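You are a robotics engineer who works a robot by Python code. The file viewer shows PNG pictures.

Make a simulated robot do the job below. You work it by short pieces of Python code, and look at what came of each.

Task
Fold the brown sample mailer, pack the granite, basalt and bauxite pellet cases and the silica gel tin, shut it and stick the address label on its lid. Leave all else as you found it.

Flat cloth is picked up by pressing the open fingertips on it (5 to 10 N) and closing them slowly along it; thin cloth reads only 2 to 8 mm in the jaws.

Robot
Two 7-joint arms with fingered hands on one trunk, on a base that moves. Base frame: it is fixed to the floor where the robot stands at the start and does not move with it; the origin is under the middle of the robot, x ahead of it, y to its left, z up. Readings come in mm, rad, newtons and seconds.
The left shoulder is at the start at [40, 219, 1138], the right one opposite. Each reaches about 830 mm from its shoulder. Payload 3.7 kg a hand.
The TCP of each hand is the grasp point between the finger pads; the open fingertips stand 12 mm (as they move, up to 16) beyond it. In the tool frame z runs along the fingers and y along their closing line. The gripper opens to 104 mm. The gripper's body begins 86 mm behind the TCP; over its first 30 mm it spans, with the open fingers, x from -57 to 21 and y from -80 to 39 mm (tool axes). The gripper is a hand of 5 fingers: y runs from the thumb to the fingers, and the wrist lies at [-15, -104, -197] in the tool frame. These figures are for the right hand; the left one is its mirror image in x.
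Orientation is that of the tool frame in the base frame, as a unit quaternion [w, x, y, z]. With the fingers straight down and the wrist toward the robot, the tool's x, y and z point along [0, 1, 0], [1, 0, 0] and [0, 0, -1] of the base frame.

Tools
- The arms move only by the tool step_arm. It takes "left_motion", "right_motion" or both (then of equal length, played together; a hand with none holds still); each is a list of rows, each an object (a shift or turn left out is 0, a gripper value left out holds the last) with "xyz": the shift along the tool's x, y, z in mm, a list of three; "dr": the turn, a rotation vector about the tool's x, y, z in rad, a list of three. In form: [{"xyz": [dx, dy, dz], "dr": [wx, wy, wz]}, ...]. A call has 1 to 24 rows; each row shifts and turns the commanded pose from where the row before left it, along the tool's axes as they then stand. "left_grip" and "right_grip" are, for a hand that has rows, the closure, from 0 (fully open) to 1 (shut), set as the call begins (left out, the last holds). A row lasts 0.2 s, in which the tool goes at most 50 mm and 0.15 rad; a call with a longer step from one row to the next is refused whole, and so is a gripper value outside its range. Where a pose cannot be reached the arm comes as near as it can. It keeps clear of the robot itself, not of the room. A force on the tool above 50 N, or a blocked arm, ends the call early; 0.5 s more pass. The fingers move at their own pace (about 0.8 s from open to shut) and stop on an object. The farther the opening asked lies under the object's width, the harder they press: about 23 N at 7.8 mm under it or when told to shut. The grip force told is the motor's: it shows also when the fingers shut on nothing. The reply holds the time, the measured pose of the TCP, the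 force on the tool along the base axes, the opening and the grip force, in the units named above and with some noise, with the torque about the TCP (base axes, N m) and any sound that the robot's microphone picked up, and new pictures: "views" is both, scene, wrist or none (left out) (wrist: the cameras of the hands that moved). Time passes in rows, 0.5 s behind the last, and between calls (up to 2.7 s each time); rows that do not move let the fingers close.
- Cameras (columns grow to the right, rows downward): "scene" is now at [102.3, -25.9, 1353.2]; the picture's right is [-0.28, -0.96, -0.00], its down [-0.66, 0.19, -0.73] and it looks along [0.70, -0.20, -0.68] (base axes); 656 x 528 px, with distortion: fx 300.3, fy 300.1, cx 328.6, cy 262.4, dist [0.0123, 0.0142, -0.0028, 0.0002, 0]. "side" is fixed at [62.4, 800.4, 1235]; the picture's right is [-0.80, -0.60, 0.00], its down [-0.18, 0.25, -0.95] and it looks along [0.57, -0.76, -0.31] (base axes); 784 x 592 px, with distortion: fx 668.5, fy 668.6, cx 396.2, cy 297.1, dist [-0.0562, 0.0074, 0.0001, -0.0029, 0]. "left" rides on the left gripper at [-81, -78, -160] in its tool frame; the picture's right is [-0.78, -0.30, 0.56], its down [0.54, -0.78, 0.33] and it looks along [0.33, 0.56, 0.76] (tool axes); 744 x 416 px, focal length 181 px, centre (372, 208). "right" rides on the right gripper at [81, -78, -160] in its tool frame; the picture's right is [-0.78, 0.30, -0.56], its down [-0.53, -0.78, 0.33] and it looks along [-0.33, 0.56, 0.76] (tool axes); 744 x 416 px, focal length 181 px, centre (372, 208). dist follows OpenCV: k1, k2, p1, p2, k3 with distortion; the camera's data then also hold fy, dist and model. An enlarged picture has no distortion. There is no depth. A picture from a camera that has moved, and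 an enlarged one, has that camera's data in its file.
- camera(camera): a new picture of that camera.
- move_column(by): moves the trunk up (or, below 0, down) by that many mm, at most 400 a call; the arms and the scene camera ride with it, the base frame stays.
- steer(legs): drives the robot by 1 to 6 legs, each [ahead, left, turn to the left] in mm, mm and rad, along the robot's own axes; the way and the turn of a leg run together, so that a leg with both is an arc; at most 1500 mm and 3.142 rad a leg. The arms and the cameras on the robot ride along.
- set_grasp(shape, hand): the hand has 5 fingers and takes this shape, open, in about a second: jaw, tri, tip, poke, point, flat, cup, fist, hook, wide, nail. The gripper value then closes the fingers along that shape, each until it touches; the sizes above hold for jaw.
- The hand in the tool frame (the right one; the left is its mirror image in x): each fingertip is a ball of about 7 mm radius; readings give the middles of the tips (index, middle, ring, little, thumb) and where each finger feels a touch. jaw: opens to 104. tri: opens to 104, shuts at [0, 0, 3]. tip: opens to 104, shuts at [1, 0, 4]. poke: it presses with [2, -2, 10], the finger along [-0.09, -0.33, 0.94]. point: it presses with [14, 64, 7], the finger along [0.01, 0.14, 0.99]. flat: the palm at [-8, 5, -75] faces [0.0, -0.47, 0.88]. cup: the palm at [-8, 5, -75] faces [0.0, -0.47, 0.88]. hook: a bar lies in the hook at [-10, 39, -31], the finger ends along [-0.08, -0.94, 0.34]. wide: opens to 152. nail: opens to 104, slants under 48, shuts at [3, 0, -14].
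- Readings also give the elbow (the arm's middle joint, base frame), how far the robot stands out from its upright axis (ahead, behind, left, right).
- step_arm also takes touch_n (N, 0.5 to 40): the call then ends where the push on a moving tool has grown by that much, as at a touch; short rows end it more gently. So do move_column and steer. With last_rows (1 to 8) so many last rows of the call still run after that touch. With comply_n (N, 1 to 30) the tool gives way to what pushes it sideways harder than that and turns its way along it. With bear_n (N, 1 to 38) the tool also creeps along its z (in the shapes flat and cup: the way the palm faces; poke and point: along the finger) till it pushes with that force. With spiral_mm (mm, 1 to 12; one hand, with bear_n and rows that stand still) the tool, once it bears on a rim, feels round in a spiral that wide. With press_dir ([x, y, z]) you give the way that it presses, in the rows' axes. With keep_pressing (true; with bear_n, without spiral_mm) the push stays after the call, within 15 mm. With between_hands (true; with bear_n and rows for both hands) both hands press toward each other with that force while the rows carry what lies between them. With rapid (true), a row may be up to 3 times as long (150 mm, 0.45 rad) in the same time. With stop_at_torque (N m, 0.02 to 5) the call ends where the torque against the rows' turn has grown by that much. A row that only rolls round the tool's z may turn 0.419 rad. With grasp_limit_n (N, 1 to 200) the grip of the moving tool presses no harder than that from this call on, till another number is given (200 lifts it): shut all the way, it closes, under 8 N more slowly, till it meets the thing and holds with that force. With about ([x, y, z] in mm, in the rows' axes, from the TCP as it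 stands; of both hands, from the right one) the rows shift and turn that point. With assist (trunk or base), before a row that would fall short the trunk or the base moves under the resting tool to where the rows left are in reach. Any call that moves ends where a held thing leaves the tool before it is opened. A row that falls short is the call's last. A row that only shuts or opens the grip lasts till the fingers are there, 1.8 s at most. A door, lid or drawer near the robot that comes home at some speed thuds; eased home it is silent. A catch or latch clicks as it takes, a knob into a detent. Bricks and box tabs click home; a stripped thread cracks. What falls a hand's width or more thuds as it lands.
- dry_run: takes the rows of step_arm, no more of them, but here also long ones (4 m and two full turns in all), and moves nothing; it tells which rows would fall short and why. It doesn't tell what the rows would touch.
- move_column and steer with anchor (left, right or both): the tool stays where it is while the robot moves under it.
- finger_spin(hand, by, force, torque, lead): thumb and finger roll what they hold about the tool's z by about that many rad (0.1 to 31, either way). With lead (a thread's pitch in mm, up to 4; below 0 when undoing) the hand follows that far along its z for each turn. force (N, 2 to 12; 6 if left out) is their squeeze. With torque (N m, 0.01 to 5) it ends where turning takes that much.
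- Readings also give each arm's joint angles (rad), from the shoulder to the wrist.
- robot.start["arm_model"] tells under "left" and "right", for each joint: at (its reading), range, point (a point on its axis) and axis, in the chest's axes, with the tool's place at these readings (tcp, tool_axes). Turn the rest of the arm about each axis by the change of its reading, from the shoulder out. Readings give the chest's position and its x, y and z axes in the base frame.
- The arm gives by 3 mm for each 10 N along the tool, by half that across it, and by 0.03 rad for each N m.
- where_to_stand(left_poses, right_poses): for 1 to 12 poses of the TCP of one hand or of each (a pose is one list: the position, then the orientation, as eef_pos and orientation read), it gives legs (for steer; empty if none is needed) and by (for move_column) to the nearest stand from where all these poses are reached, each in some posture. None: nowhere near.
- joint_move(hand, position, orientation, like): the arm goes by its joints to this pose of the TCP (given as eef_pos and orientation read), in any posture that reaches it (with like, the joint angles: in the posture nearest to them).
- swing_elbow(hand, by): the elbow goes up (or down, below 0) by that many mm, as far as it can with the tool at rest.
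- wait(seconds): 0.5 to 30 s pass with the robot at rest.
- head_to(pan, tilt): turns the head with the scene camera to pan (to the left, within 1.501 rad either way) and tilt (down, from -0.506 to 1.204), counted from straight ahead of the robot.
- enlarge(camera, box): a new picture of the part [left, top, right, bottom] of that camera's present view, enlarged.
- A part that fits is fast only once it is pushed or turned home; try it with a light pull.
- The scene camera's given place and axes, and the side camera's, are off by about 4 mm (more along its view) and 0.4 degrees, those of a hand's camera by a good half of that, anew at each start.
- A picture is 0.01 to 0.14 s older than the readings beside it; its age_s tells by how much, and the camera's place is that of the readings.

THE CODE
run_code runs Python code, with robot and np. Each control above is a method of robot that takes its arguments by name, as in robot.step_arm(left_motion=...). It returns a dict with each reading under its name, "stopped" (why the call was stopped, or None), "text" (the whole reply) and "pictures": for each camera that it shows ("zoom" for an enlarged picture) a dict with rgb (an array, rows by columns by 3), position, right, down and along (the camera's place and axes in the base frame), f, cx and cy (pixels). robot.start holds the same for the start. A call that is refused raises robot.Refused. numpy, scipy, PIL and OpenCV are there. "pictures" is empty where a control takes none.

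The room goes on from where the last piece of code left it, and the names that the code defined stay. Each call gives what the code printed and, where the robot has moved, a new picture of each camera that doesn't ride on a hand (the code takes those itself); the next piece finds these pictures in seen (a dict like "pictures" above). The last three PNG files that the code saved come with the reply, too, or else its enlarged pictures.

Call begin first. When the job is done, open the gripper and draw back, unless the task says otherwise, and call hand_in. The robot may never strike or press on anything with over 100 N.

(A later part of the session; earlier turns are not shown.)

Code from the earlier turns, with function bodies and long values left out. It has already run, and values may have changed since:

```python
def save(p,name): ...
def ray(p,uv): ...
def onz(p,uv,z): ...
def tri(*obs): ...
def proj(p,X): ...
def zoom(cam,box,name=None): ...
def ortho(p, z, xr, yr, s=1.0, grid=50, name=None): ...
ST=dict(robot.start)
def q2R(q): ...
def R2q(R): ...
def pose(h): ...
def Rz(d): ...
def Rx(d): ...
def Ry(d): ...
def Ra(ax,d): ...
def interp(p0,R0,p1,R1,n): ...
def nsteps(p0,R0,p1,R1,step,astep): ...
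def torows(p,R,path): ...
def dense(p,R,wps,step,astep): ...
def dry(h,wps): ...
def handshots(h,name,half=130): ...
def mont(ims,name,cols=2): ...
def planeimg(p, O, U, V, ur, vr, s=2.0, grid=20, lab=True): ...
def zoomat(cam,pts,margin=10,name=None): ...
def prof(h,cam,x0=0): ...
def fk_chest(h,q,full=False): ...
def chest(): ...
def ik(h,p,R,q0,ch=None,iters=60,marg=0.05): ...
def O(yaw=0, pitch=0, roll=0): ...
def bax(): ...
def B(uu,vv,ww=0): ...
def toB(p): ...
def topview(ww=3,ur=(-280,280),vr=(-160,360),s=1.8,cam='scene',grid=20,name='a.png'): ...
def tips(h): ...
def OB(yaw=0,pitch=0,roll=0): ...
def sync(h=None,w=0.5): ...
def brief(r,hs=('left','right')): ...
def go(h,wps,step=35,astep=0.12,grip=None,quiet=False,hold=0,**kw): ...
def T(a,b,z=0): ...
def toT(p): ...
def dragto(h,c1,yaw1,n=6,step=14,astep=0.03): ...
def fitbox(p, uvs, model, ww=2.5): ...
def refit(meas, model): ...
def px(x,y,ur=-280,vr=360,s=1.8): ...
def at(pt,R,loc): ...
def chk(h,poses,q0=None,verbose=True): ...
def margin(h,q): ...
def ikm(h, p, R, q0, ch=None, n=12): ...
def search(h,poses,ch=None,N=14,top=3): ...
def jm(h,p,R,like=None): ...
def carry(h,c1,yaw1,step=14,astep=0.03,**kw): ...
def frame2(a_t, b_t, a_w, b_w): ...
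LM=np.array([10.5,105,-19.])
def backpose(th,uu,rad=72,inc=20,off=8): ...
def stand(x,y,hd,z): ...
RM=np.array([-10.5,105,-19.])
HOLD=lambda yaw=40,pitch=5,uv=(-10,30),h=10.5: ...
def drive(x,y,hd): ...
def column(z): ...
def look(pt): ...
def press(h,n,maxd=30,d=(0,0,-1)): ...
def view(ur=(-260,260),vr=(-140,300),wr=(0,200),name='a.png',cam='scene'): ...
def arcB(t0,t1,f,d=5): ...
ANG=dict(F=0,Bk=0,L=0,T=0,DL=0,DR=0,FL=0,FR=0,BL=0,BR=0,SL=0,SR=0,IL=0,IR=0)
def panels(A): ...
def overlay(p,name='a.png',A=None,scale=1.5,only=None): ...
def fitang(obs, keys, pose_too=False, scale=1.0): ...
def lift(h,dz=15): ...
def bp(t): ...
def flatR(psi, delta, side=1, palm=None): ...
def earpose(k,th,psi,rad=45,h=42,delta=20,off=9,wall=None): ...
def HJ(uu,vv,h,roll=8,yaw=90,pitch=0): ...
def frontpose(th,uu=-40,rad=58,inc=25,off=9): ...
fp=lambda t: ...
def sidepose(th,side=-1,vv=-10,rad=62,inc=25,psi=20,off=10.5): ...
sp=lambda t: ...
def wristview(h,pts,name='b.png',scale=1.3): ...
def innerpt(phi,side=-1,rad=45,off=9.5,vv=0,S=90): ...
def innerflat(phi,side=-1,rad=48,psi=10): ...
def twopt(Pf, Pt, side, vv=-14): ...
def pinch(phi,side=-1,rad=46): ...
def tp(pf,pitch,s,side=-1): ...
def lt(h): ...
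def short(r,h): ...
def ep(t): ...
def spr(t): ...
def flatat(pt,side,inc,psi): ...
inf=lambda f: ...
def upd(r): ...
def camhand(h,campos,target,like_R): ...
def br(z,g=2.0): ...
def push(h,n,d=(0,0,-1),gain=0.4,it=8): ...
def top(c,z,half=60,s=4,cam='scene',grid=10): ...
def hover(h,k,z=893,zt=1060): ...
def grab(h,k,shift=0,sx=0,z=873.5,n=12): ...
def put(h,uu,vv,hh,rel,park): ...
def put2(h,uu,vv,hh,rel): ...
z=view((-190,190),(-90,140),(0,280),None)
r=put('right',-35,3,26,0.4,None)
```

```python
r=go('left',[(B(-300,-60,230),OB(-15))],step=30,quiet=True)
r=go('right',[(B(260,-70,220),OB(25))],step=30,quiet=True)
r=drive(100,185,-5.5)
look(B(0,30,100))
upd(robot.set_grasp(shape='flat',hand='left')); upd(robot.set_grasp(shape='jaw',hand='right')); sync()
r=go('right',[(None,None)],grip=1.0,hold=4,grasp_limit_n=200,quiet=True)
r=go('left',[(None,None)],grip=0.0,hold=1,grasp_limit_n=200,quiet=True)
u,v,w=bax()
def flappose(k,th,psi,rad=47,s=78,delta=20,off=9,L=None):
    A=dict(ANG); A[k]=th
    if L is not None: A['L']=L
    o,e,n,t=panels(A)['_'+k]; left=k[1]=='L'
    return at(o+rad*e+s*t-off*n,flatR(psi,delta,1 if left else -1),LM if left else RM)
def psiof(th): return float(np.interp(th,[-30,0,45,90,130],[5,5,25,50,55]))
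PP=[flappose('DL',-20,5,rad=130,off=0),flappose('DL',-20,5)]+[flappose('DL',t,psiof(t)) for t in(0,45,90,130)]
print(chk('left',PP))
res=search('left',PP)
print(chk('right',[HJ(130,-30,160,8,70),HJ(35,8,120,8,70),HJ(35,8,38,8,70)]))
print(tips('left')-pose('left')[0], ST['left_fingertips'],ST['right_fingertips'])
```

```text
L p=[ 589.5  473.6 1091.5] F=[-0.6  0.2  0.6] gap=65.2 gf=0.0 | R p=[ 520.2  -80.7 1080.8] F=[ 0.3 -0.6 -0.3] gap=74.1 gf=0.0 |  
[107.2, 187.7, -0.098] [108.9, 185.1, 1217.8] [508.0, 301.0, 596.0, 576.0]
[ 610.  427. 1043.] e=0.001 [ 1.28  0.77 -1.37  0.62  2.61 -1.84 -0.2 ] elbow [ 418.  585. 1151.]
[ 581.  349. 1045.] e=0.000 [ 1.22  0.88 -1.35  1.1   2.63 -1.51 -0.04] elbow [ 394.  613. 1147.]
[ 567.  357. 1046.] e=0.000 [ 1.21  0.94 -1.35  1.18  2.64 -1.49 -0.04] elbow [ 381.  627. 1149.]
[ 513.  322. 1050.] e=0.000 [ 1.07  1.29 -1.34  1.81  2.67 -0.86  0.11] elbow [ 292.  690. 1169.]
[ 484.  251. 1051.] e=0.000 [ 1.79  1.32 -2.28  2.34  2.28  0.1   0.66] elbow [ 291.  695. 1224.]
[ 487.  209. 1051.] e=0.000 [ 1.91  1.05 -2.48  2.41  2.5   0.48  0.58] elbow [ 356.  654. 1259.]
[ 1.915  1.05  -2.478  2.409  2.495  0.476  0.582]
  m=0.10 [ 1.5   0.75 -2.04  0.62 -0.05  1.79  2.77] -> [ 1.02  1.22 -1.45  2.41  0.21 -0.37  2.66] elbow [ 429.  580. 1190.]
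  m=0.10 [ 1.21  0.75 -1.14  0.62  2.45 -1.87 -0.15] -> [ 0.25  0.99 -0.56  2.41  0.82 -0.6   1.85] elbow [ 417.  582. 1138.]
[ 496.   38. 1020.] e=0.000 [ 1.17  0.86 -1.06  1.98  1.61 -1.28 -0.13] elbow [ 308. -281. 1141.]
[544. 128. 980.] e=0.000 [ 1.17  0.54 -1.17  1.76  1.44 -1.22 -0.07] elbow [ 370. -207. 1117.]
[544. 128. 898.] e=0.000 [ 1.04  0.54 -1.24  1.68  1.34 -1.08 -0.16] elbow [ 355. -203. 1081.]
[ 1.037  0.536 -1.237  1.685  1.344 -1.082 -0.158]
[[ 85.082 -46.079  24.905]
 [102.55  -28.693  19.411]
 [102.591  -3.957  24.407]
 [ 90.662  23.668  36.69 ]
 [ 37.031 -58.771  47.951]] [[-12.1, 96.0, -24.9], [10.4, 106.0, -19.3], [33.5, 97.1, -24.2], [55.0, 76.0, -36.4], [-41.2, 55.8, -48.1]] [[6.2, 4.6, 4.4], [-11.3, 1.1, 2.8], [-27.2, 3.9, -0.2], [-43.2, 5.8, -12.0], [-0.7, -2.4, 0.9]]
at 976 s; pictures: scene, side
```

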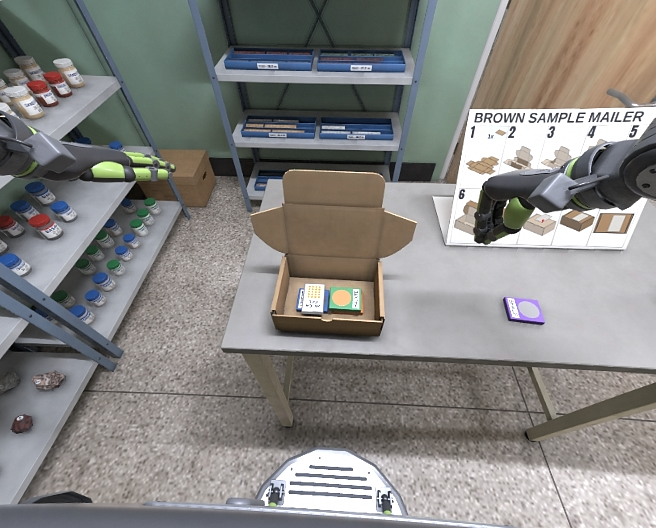

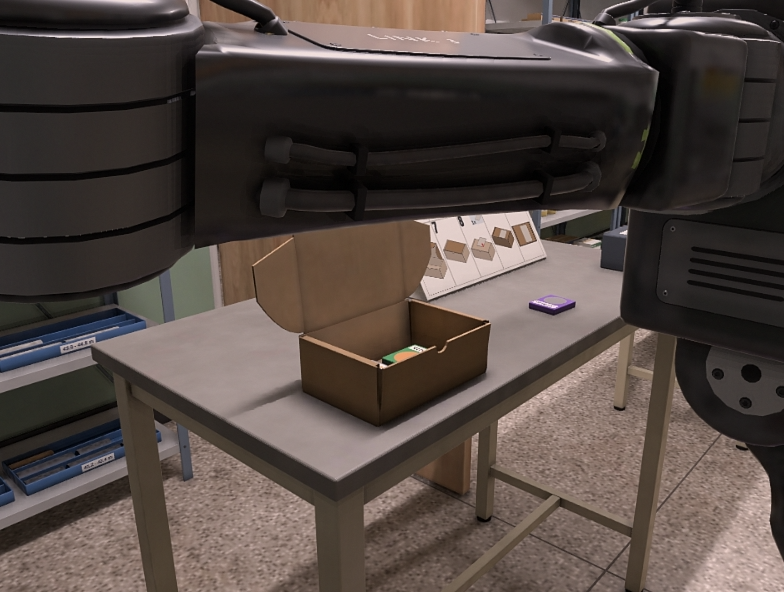

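```python
def psiof(th): return float(np.interp(th,[-30,10,45,90,130],[15,15,25,42,45]))
p1,R1=flappose('DL',-20,15); 
pre=[(p1-150*u-10*v+30*w,R1),(p1-70*u,R1)]
dry('left',pre+[(p1,R1)]+[flappose('DL',t,psiof(t)) for t in(0,45,90,130)])
r=go('right',[HJ(130,-30,170,8,70),HJ(35,4,130,8,70),HJ(35,6,55,8,70)],step=25,quiet=True); sync('right')
r=press('right',14,maxd=30)
print(toB(pose('right')[0]),ST.get('right_touch'))
```

```text
every row is in reach
left fingertips at the last pose, as now bent (base frame): [[585.0, 229.0, 1042.0], [588.0, 229.0, 1017.0], [576.0, 240.0, 999.0], [554.0, 261.0, 987.0], [559.0, 250.0, 1085.0]]
R p=[543.2 127.  899.5] F=[0.2 0.4 1.3] gap=0.0 gf=22.8 |  stopped in row 10 (right hand): the force on the tool changed by as much as was asked; the commanded pose now lies on the row's line, as far along as the tool got
     err [-0.6 -1.  14. ] 0.1
R p=[544.4 127.8 898.6] F=[-0.6 -0.8  8.2] gap=0.0 gf=22.9 |  right_touch: [-, -, [-27.2, 2.5, 8.2], -, -]
     err [1.2 0.8 5.1] 0.3
R p=[545.7 127.8 897.4] F=[-3.1  0.1 11.5] gap=0.0 gf=22.6 |  right_touch: [-, -, [-26.6, 2.3, 7.2], [-54.8, 23.3, -80.7], -]
     err [2.5 0.8 6.3] 0.6
R p=[545.7 128.  897.4] F=[-0.7 -0.8 12.8] gap=0.0 gf=23.8 |  right_touch: [-, -, [-26.4, 1.9, 6.9], -, -]
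     err [2.5 1.  7.4] 0.6
R p=[545.8 128.  897.4] F=[-2.  -0.2 13. ] gap=0.0 gf=22.8 |  left_mean force: [0.18, -0.02, 0.26] / right_mean force: [-1.55, -1.14, 12.69] / right_touch: [-, -, [-27.2, 1.8, 7.2], [-55.3, 22.2, -80.5], -]
[35.15   9.545 37.4  ] [None, None, [-27.2, 1.8, 7.2], [-55.3, 22.2, -80.5], None]
at 988 s; pictures: scene, side
```

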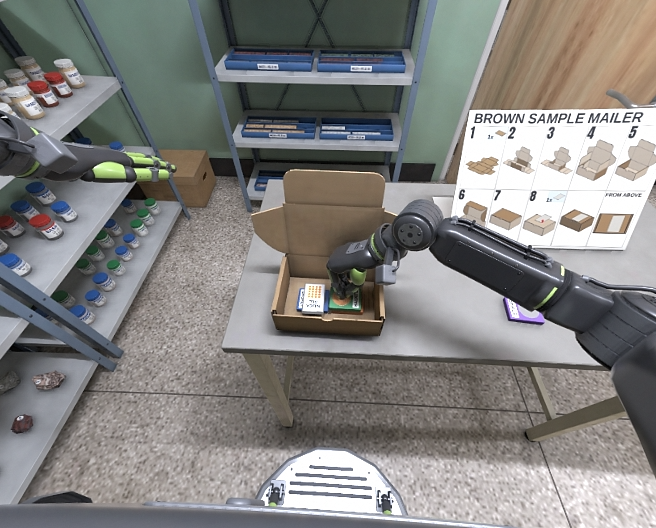

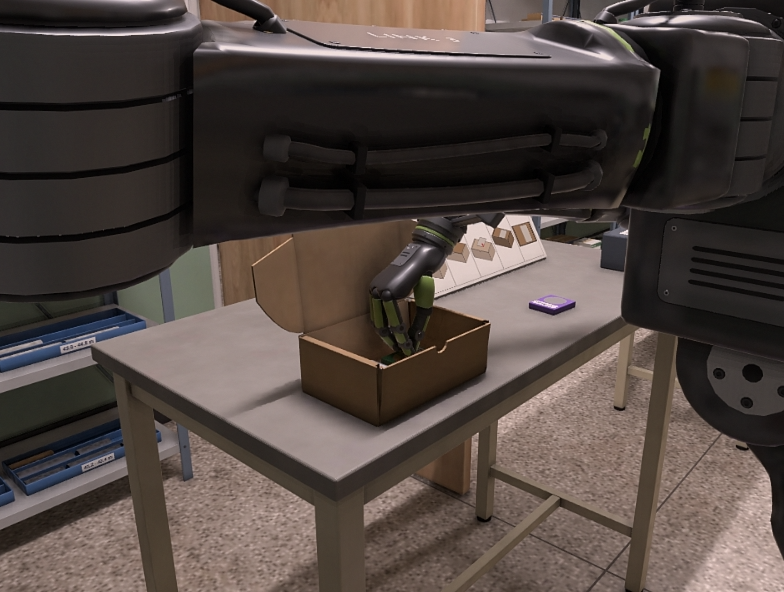

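```python
lift('right',16)
r=go('right',[HJ(35,-2,48,5,70)],step=8,quiet=True); sync('right')
r=press('right',14,maxd=22)
print(toB(pose('right')[0]))
r=go('left',pre+[(p1,R1)],step=25,astep=0.1); sync('left')
print(ST['left_joint angles'],[toB(t).round(0) for t in tips('left')])
z=view((-230,190),(-90,160),(0,280),None); overlay(z,'a.png')
```

```text
R p=[535.  129.6 898.8] F=[-0.1 -0.3  0.7] gap=0.0 gf=23.3 |  stopped in row 6 (right hand): the force on the tool changed by as much as was asked; the commanded pose now lies on the row's line, as far along as the tool got
     err [ 1.3  1.6 14.4] 0.2
R p=[535.4 129.7 898.4] F=[-0.7 -0.1  8.6] gap=0.0 gf=22.6 |  
     err [0.4 0.1 5.6] 0.4
R p=[534.9 130.5 898.1] F=[ 1.1 -0.7 12.2] gap=0.0 gf=23.2 |  
     err [-0.1  0.9  7.1] 0.6
R p=[536.9 130.6 898.7] F=[ 0.   0.4 13.9] gap=0.0 gf=22.4 |  
     err [1.9 1.  8.9] 0.5
R p=[537.  130.7 898.7] F=[ 0.2  0.4 15. ] gap=0.0 gf=22.6 |  
     err [2.  1.1 9.6] 0.7
R p=[537.  130.7 898.7] F=[-0.9 -0.2 13.7] gap=0.0 gf=22.8 |  left_mean force: [0.04, 0.08, -0.12] / right_mean force: [-0.4, -0.37, 14.61]
[33.455  0.497 38.7  ]
L p=[ 570.6  335.  1047.2] F=[0.1 0.6 0.5] gap=0.0 gf=0.1 |  
     err [-0.9  0.7  2.1] 0.1
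[1.031, 1.011, -1.136, 1.377, 2.55, -1.262, 0.106] [array([-135.,  103.,  178.]), array([-133.,  105.,  153.]), array([-149.,   99.,  135.]), array([-177.,   88.,  123.]), array([-166.,   88.,  221.])]
at 1002 s; pictures: scene, side, a.png
```

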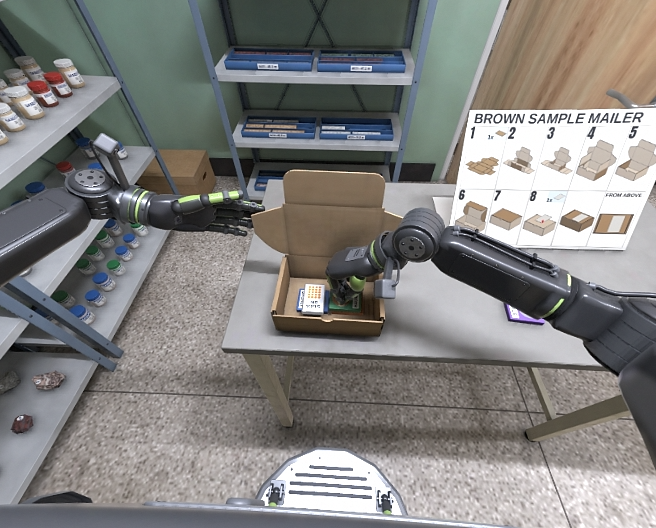

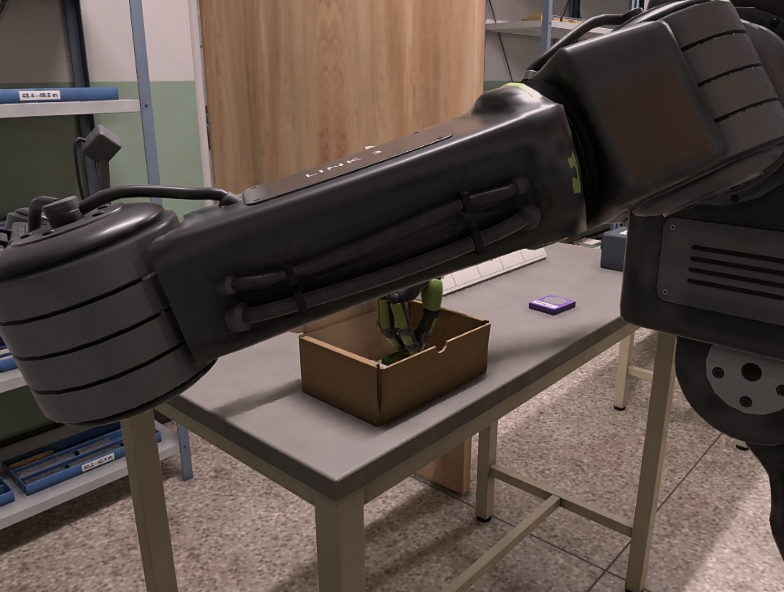

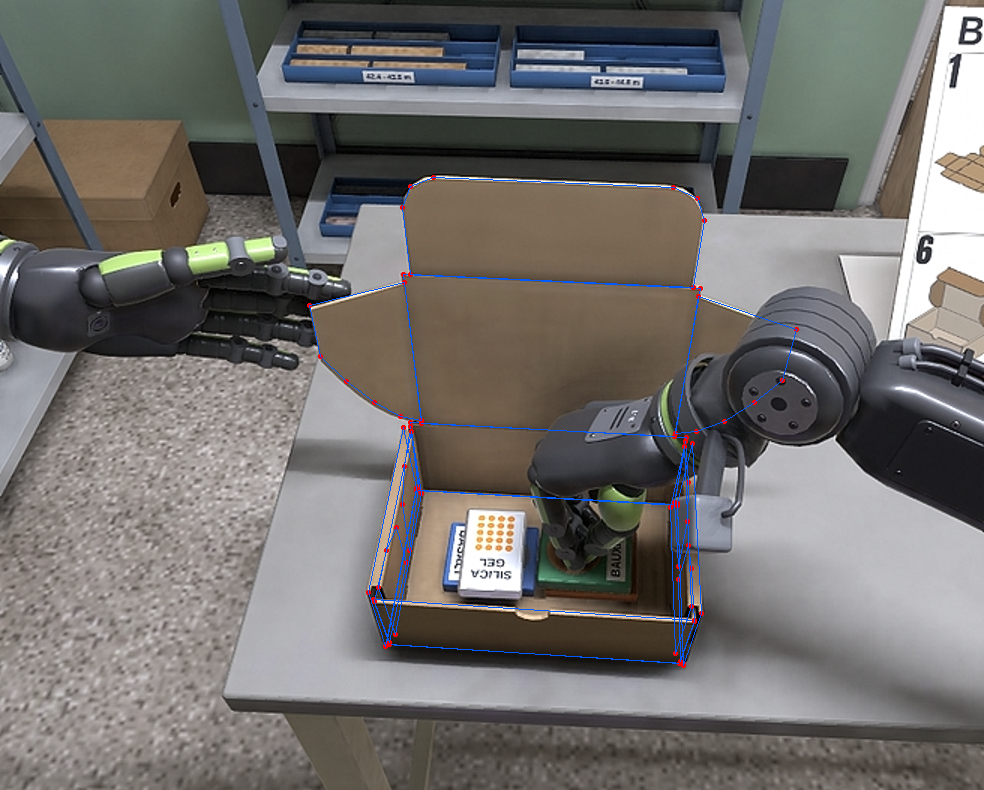

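```python
def flapgo(h,k,ths,rad=47,s=70,L=None,step=6):
    r=go(h,[flappose(k,t,psiof(t),rad=rad,s=s,L=L) for t in ths],step=step,astep=0.04,hold=2)
    print([toB(t).round(0) for t in tips(h)[:3]])
    z=view((-200,200),(-90,160),(0,280),None); return z
z=flapgo('left','DL',[-15,0,10,20,30,40,50])
A=dict(ANG); A['DL']=50; overlay(z,'a.png',A)
```

```text
L p=[ 508.7  318.2 1040.1] F=[ 1.9  0.1 -0.5] gap=96.0 gf=0.0 |  left_mean force: [1.77, 0.88, -0.05] / left_touch: [[-12.1, 92.2, -18.7], -, [31.8, 95.3, -18.4], -, -] / right_mean force: [0.42, -0.04, 14.33]
     err [ 0.9  1.  -1.8] 0.3
[array([-132.,   49.,  171.]), array([-130.,   52.,  146.]), array([-144.,   44.,  130.])]
at 1006 s; pictures: scene, side, a.png
```

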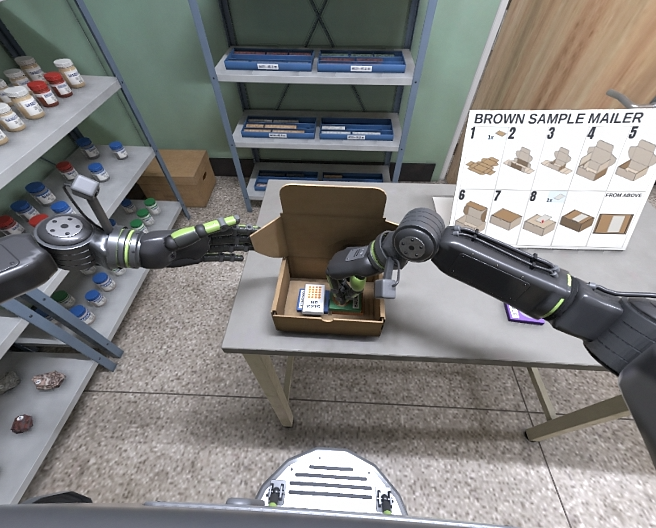

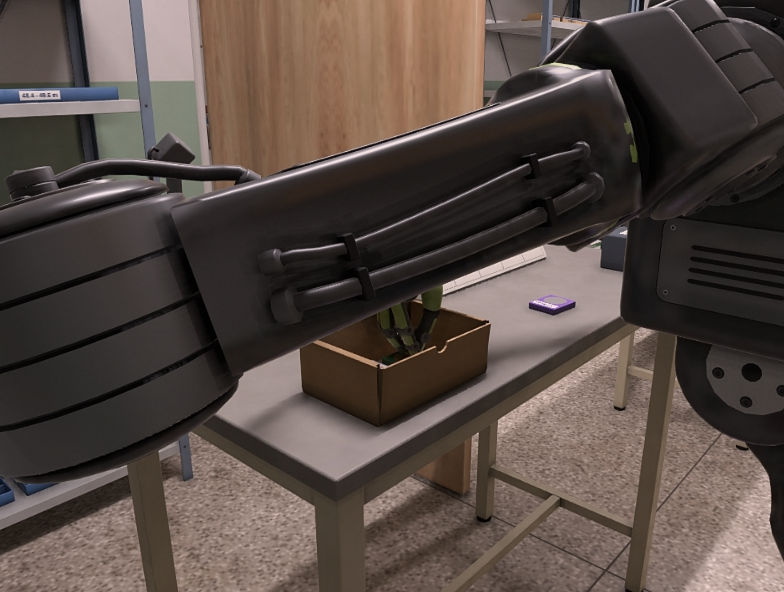

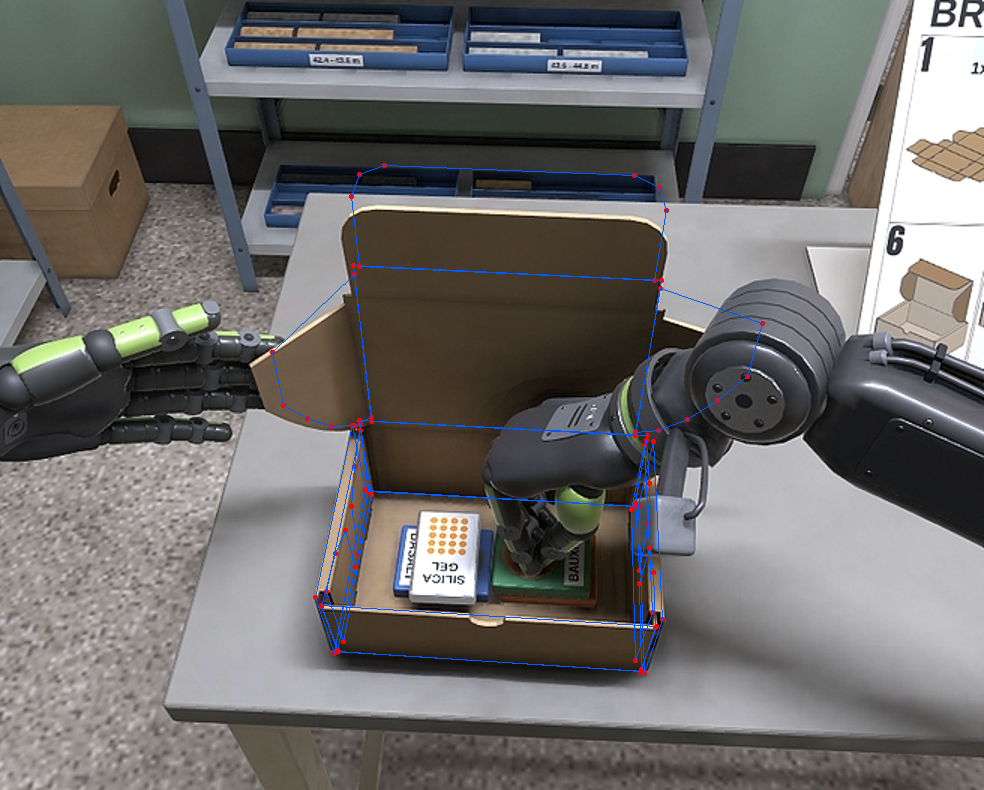

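```python
fitang([(z,(251,361),'DL',5),(z,(265,407),'DL',4),(z,(344,295),'L',1),(z,(663,312),'L',2),(z,(378,207),'T',3),(z,(364,428),'L',0)],['L','DL','Bk'],scale=1.5)
print(toB(panels(ANG)['_DL'][0]))
o,e,n,t=panels(ANG)['_DL']
print([np.round([(q-o)@e,(q-o)@t,(q-o)@n]) for q in tips('left')])
```

```text
{'L': 5.1, 'DL': 29.2, 'Bk': 88.7} res [-2.3  1.3 -1.5  0.3  0.9 -0.1  0.7 -1.1 -2.7 -0.9  4.2 -0.5] 
[-92.     68.115  75.982]
[array([41., 96., -9.]), array([38., 70., -9.]), array([55., 56., -7.]), array([87., 43., -4.]), array([ 73., 141.,  -6.])]
at 1006 s; pictures: none, as the robot has not moved
```

```python
ANG['Bk']=88.5; ANG['L']=5
z=flapgo('left','DL',[35,45,55,65,75,85,95],rad=45,L=4)
A=dict(ANG); A['DL']=95;A['L']=4; overlay(z,'a.png',A)
```

```text
L p=[ 470.5  262.7 1036.8] F=[0.8 1.  0. ] gap=96.0 gf=0.1 |  left_mean force: [1.05, 1.45, 0.11] / left_touch: [[-13.5, 96.1, -18.1], [9.2, 106.9, -13.2], -, -, -] / right_mean force: [0.0, -0.45, 14.47]
     err [ 1.3  0.9 -1.1] 0.4
[array([-100.,   19.,  168.]), array([-98.,  22., 142.]), array([-110.,   10.,  126.])]
at 1011 s; pictures: scene, side, a.png
```

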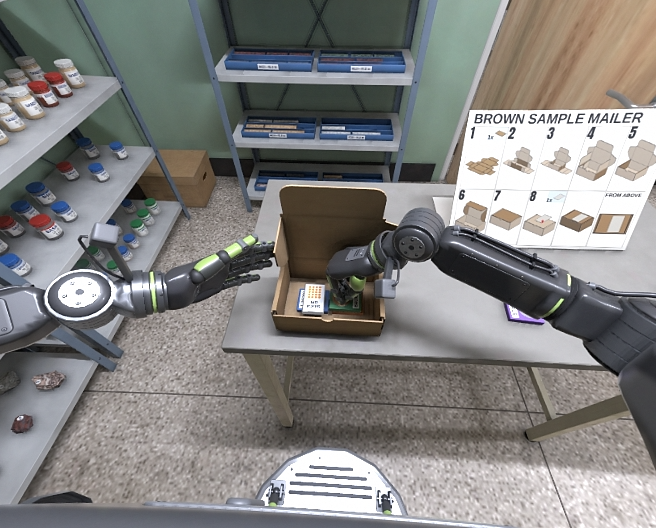

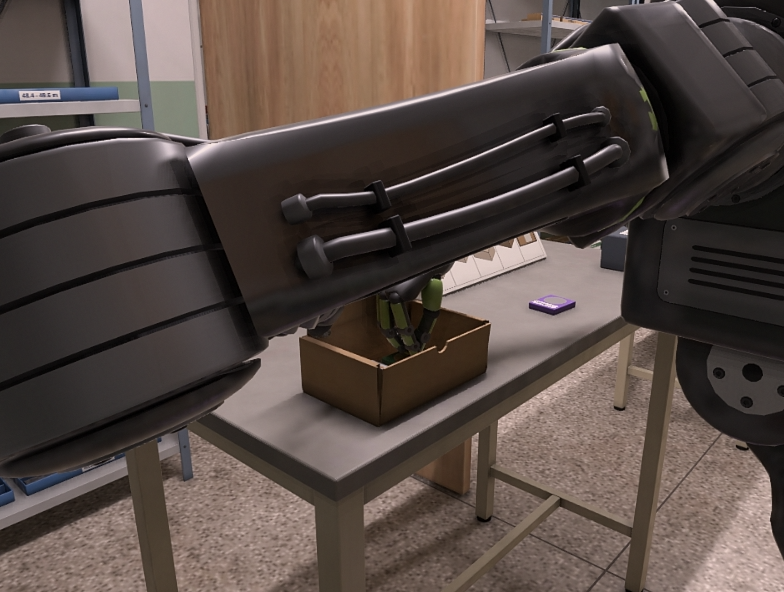

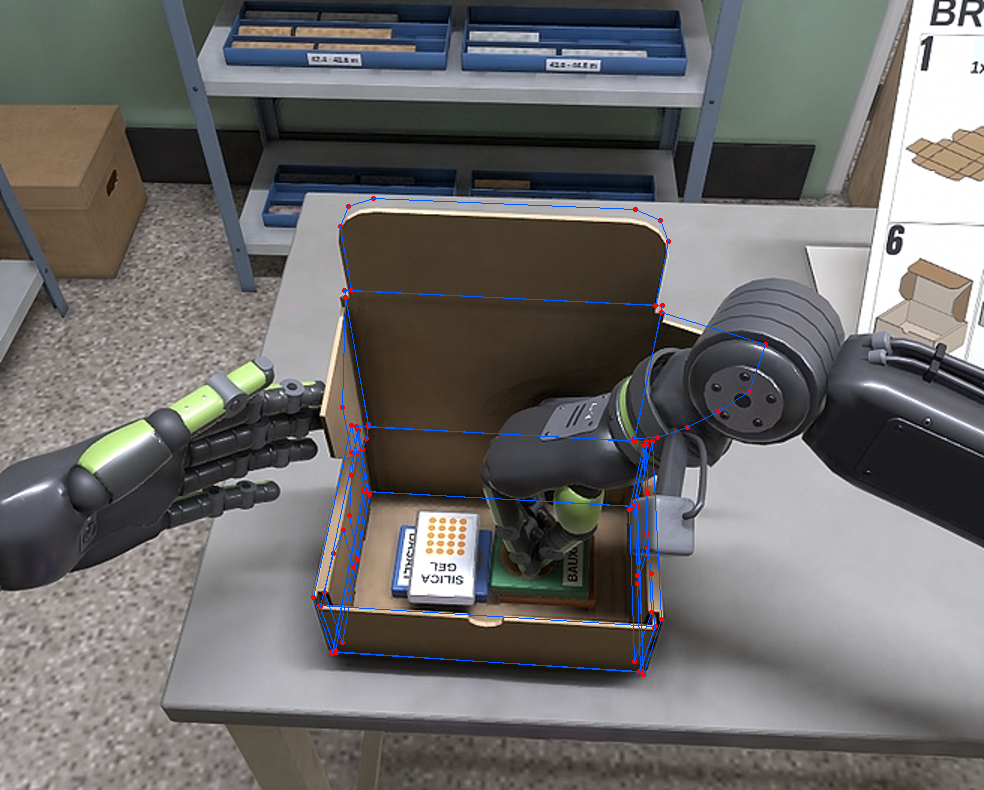

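```python
fitang([(z,(324,416),'DL',5),(z,(333,457),'DL',4),(z,(342,298),'L',1),(z,(663,313),'L',2),(z,(378,209),'T',3),(z,(364,428),'L',0)],['L','DL','Bk'],scale=1.5)
z=flapgo('left','DL',[105,115,125],rad=45,L=4)
A=dict(ANG); A['DL']=115; overlay(z,'a.png',A); Z1=z
z=flapgo('left','DL',[115,105,95,85,75,65,58],rad=45,L=4)
A=dict(ANG); A['DL']=75; overlay(z,'b.png',A); Z2=z
```

```text
{'L': 4.5, 'DL': 85.9, 'Bk': 89.8} res [-0.6 -0.3  0.6  0.8  0.7 -0.6  0.1 -0.2 -4.4 -0.5  2.9  0.5] 
L p=[ 466.7  235.8 1036. ] F=[ 0.7  2.4 -0.1] gap=96.0 gf=0.0 |  left_mean force: [0.23, 1.41, 0.71] / left_touch: [-, [9.8, 108.4, -14.9], -, -, -] / right_mean force: [0.11, -1.01, 14.47]
     err [-0.1  1.4 -1. ] 0.5
[array([-77.,  18., 167.]), array([-76.,  21., 143.]), array([-86.,   9., 125.])]
L p=[ 486.1  310.  1035.5] F=[ 0.3 -1.2  0.4] gap=96.0 gf=0.1 |  left_mean force: [0.0, 0.32, -0.09] / right_mean force: [0.21, -0.23, 14.69] / right_touch: [-, -, [-30.4, 2.0, 8.6], -, -]
     err [ 1.9  1.1 -2. ] 0.3
[array([-127.,   29.,  167.]), array([-126.,   33.,  142.]), array([-138.,   23.,  125.])]
at 1018 s; pictures: scene, side, a.png, b.png
```

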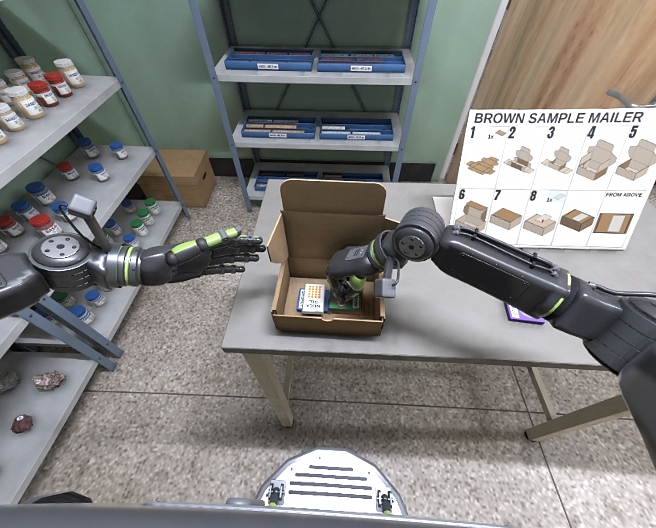

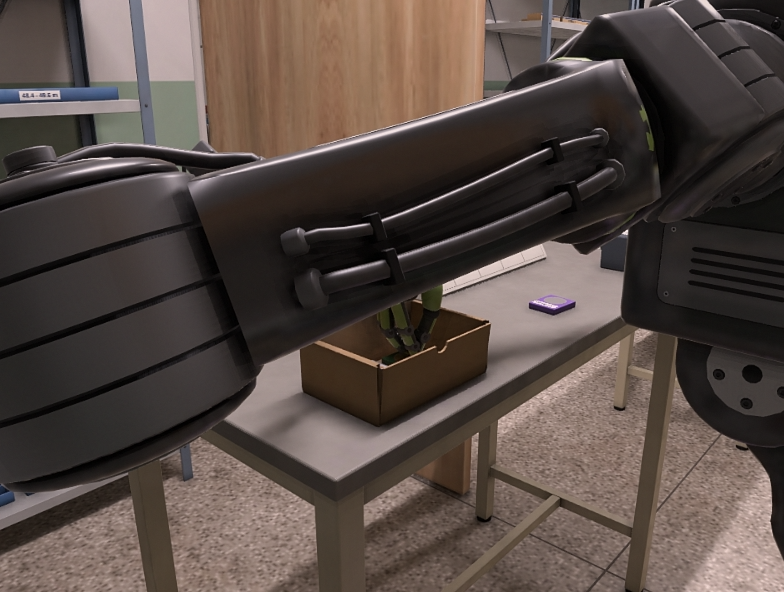

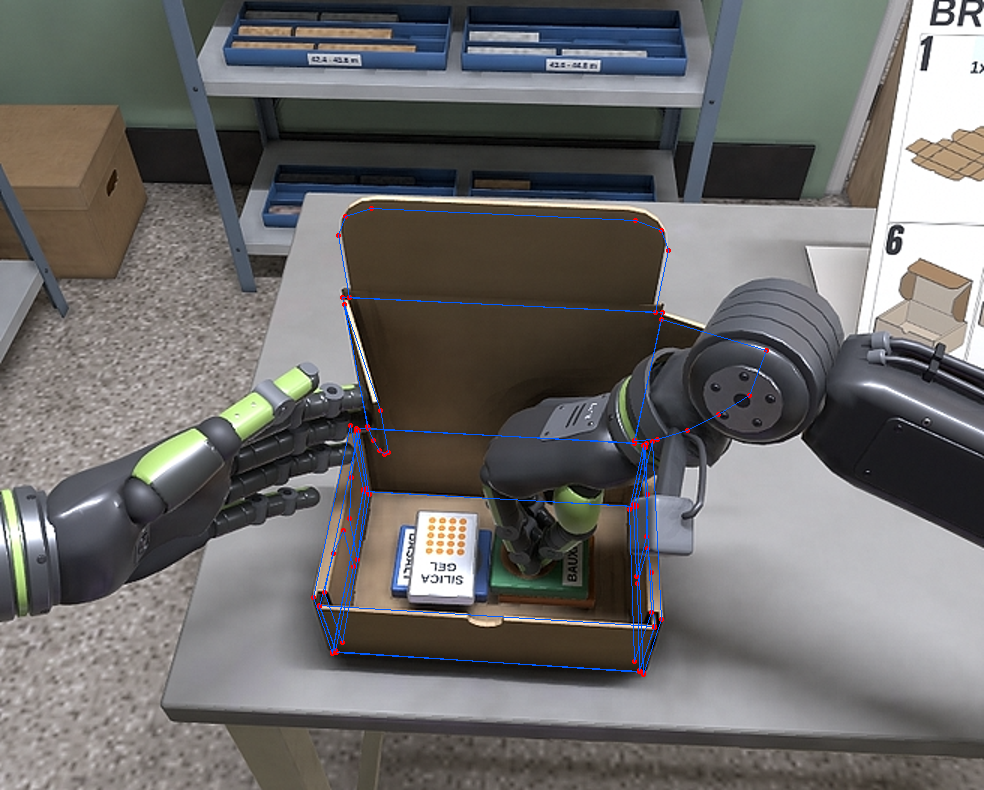

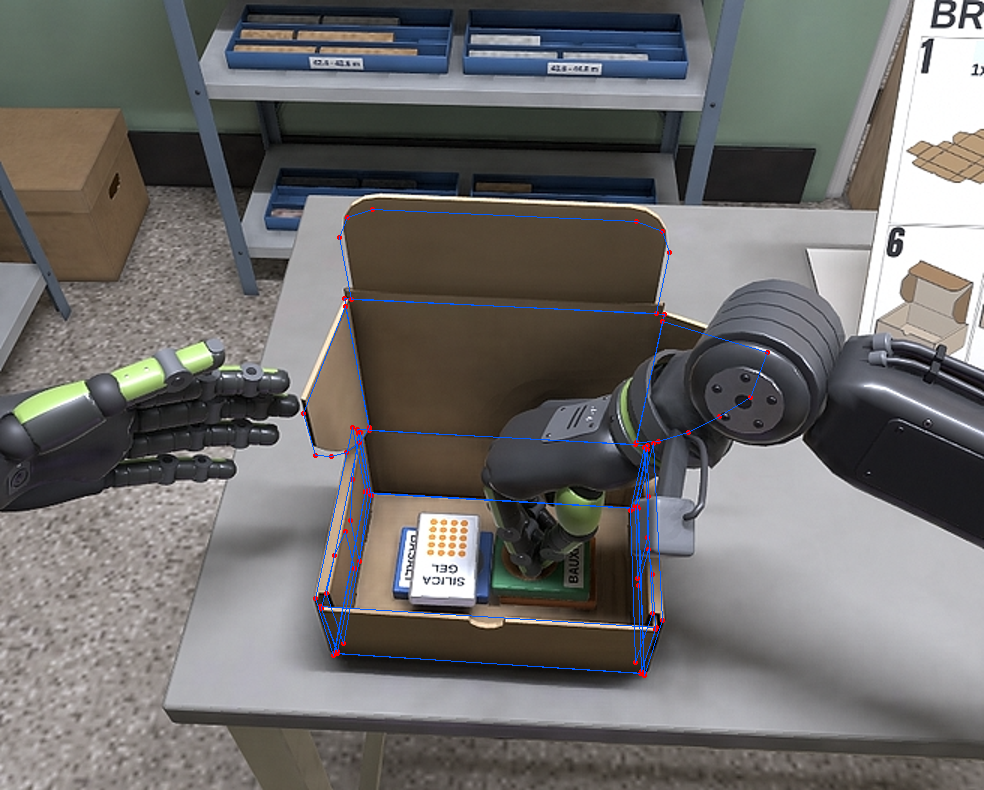

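```python
z=flapgo('left','DL',[75,90,105,120,130,138],rad=45,L=3)
A=dict(ANG); A['DL']=128; overlay(z,'a.png',A); Z1=z
z=flapgo('left','DL',[125,110,95,85,75,65,58],rad=45,L=3)
A=dict(ANG); A['DL']=88; A['L']=2; A['Bk']=89; overlay(z,'b.png',A); Z2=z
```

```text
L p=[ 472.8  225.5 1035.3] F=[-0.1  2.5 -0.5] gap=0.0 gf=0.0 |  left_mean force: [-0.08, 1.88, -0.29] / left_touch: [-, [7.5, 114.5, -18.2], -, -, -] / right_mean force: [-0.75, -0.46, 14.55] / right_touch: [-, -, [-30.6, 1.9, 8.0], -, -]
     err [ 0.7  1.4 -2.7] 0.5
[array([-68.,  25., 165.]), array([-68.,  29., 140.]), array([-78.,  14., 123.])]
L p=[ 486.1  308.3 1036.6] F=[ 0.1 -0.9  0.6] gap=0.0 gf=0.1 |  left_mean force: [-0.32, 0.41, 0.28] / right_mean force: [-0.13, 0.07, 14.21] / right_touch: [-, -, [-30.8, 1.3, 8.1], -, -]
     err [ 0.8 -0.5 -1.6] 0.3
[array([-125.,   30.,  167.]), array([-123.,   32.,  143.]), array([-137.,   22.,  125.])]
at 1026 s; pictures: scene, side, a.png, b.png
```

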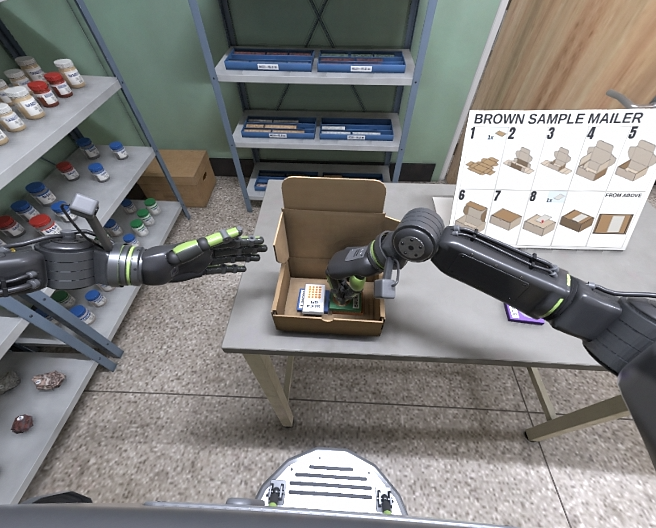

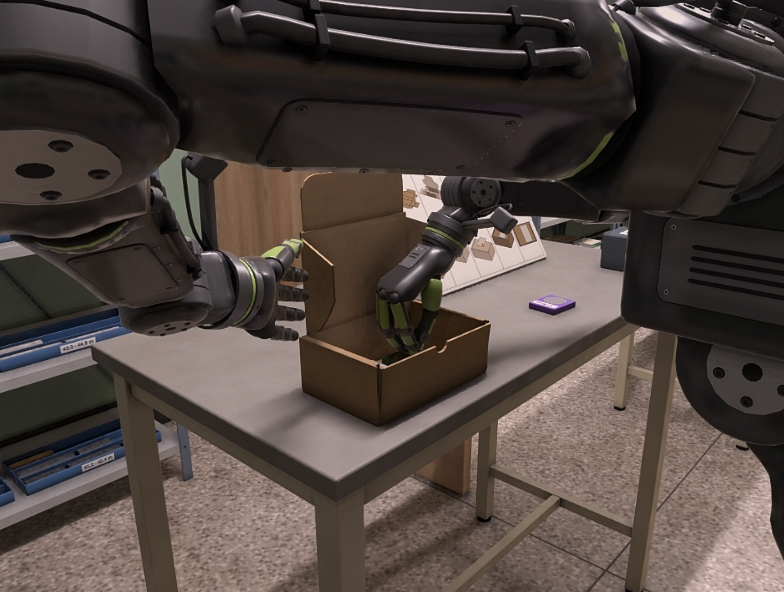

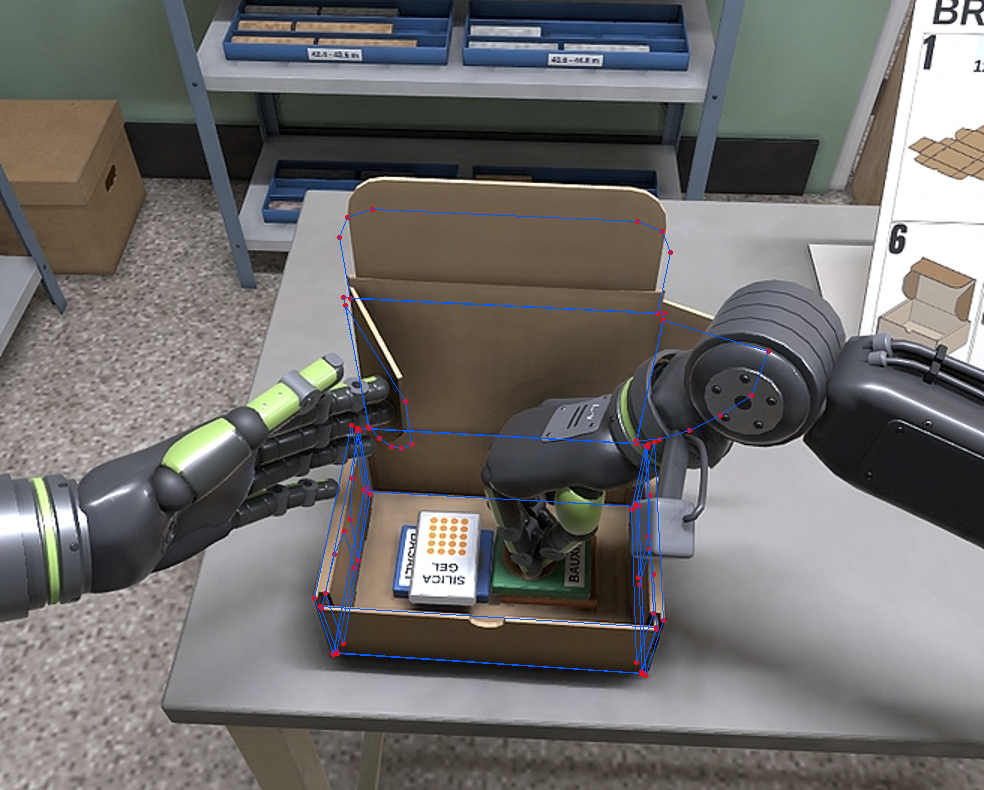

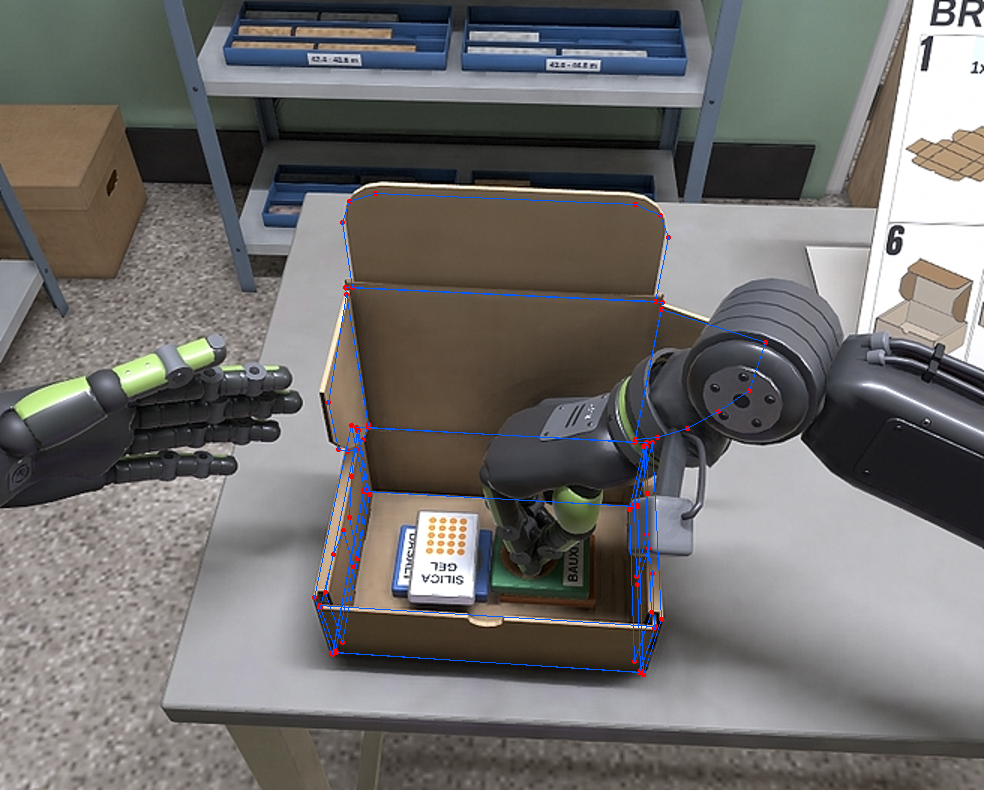

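```python
fitang([(Z1,(399,377),'DL',5),(Z1,(407,431),'DL',4),(Z1,(349,277),'L',1),(Z1,(662,291),'L',2),(Z1,(382,179),'T',3),(Z1,(362,427),'L',0)],['L','DL','Bk'],scale=1.5)
o,e,n,t=panels(ANG)['_DL']; print(np.round([(B(-68,29,140)-o)@x for x in(e,t,n)]))
fitang([(Z2,(322,393),'DL',5),(Z2,(332,440),'DL',4),(Z2,(347,282),'L',1),(Z2,(662,296),'L',2),(Z2,(380,184),'T',3),(Z2,(362,427),'L',0)],['L','DL','Bk'],scale=1.5)
print(ST['left_joint angles'],ST['left_elbow'])
def tipgo(h,pts,step=5,**kw):
    left=h=='left'
    r=go(h,[at(B(a,b,c),flatR(ps,20,1 if left else -1),LM if left else RM) for a,b,c,ps in pts],step=step,astep=0.04,hold=2,**kw)
    print([toB(t).round(0) for t in tips(h)[:3]])
    return view((-200,200),(-90,160),(0,280),None)
Z1=tipgo('left',[(-100,24,142,42),(-80,22,142,45),(-70,24,142,45),(-63,27,142,45)])
overlay(Z1,'a.png')
Z2=tipgo('left',[(-80,22,142,45),(-100,24,142,42),(-125,30,142,35)])
overlay(Z2,'b.png')
```

```text
{'L': -3.2, 'DL': 123.6, 'Bk': 89.6} res [ 1.   0.6 -1.2 -0.9  0.1 -0.   0.8  0.6 -1.2 -0.7  4.9  1.1] 
[48. 62. -3.]
{'L': -0.7, 'DL': 84.3, 'Bk': 89.1} res [ 0.  -0.4 -0.2  1.4  0.1 -0.9  0.1 -0.2 -1.7 -0.3  4.4  0.6] 
[1.979, 1.26, -2.51, 1.979, 0.086, 0.614, 2.745] [299.3, 683.3, 1249.8]
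L p=[ 474.   223.8 1034.5] F=[-0.9  2.8 -0.9] gap=0.0 gf=0.0 |  left_mean force: [0.1, 2.16, -0.41] / left_touch: [-, [6.4, 113.7, -18.2], -, -, -] / right_mean force: [-0.34, -0.73, 13.93] / right_touch: [-, -, [-30.5, 2.1, 7.9], -, -]
     err [ 1.5  1.3 -1.4] 0.7
[array([-67.,  27., 164.]), array([-66.,  30., 140.]), array([-77.,  15., 122.])]
L p=[ 484.1  300.1 1035.1] F=[-0.8 -0.6  0.7] gap=0.0 gf=0.1 |  left_mean force: [0.34, 0.21, -0.36] / right_mean force: [-0.43, -0.29, 14.41] / right_touch: [-, -, [-31.0, 2.9, 7.4], -, -]
     err [ 0.3 -1.3 -0.8] 0.3
[array([-126.,   30.,  165.]), array([-124.,   32.,  141.]), array([-137.,   20.,  123.])]
at 1035 s; pictures: scene, side, a.png, b.png
```

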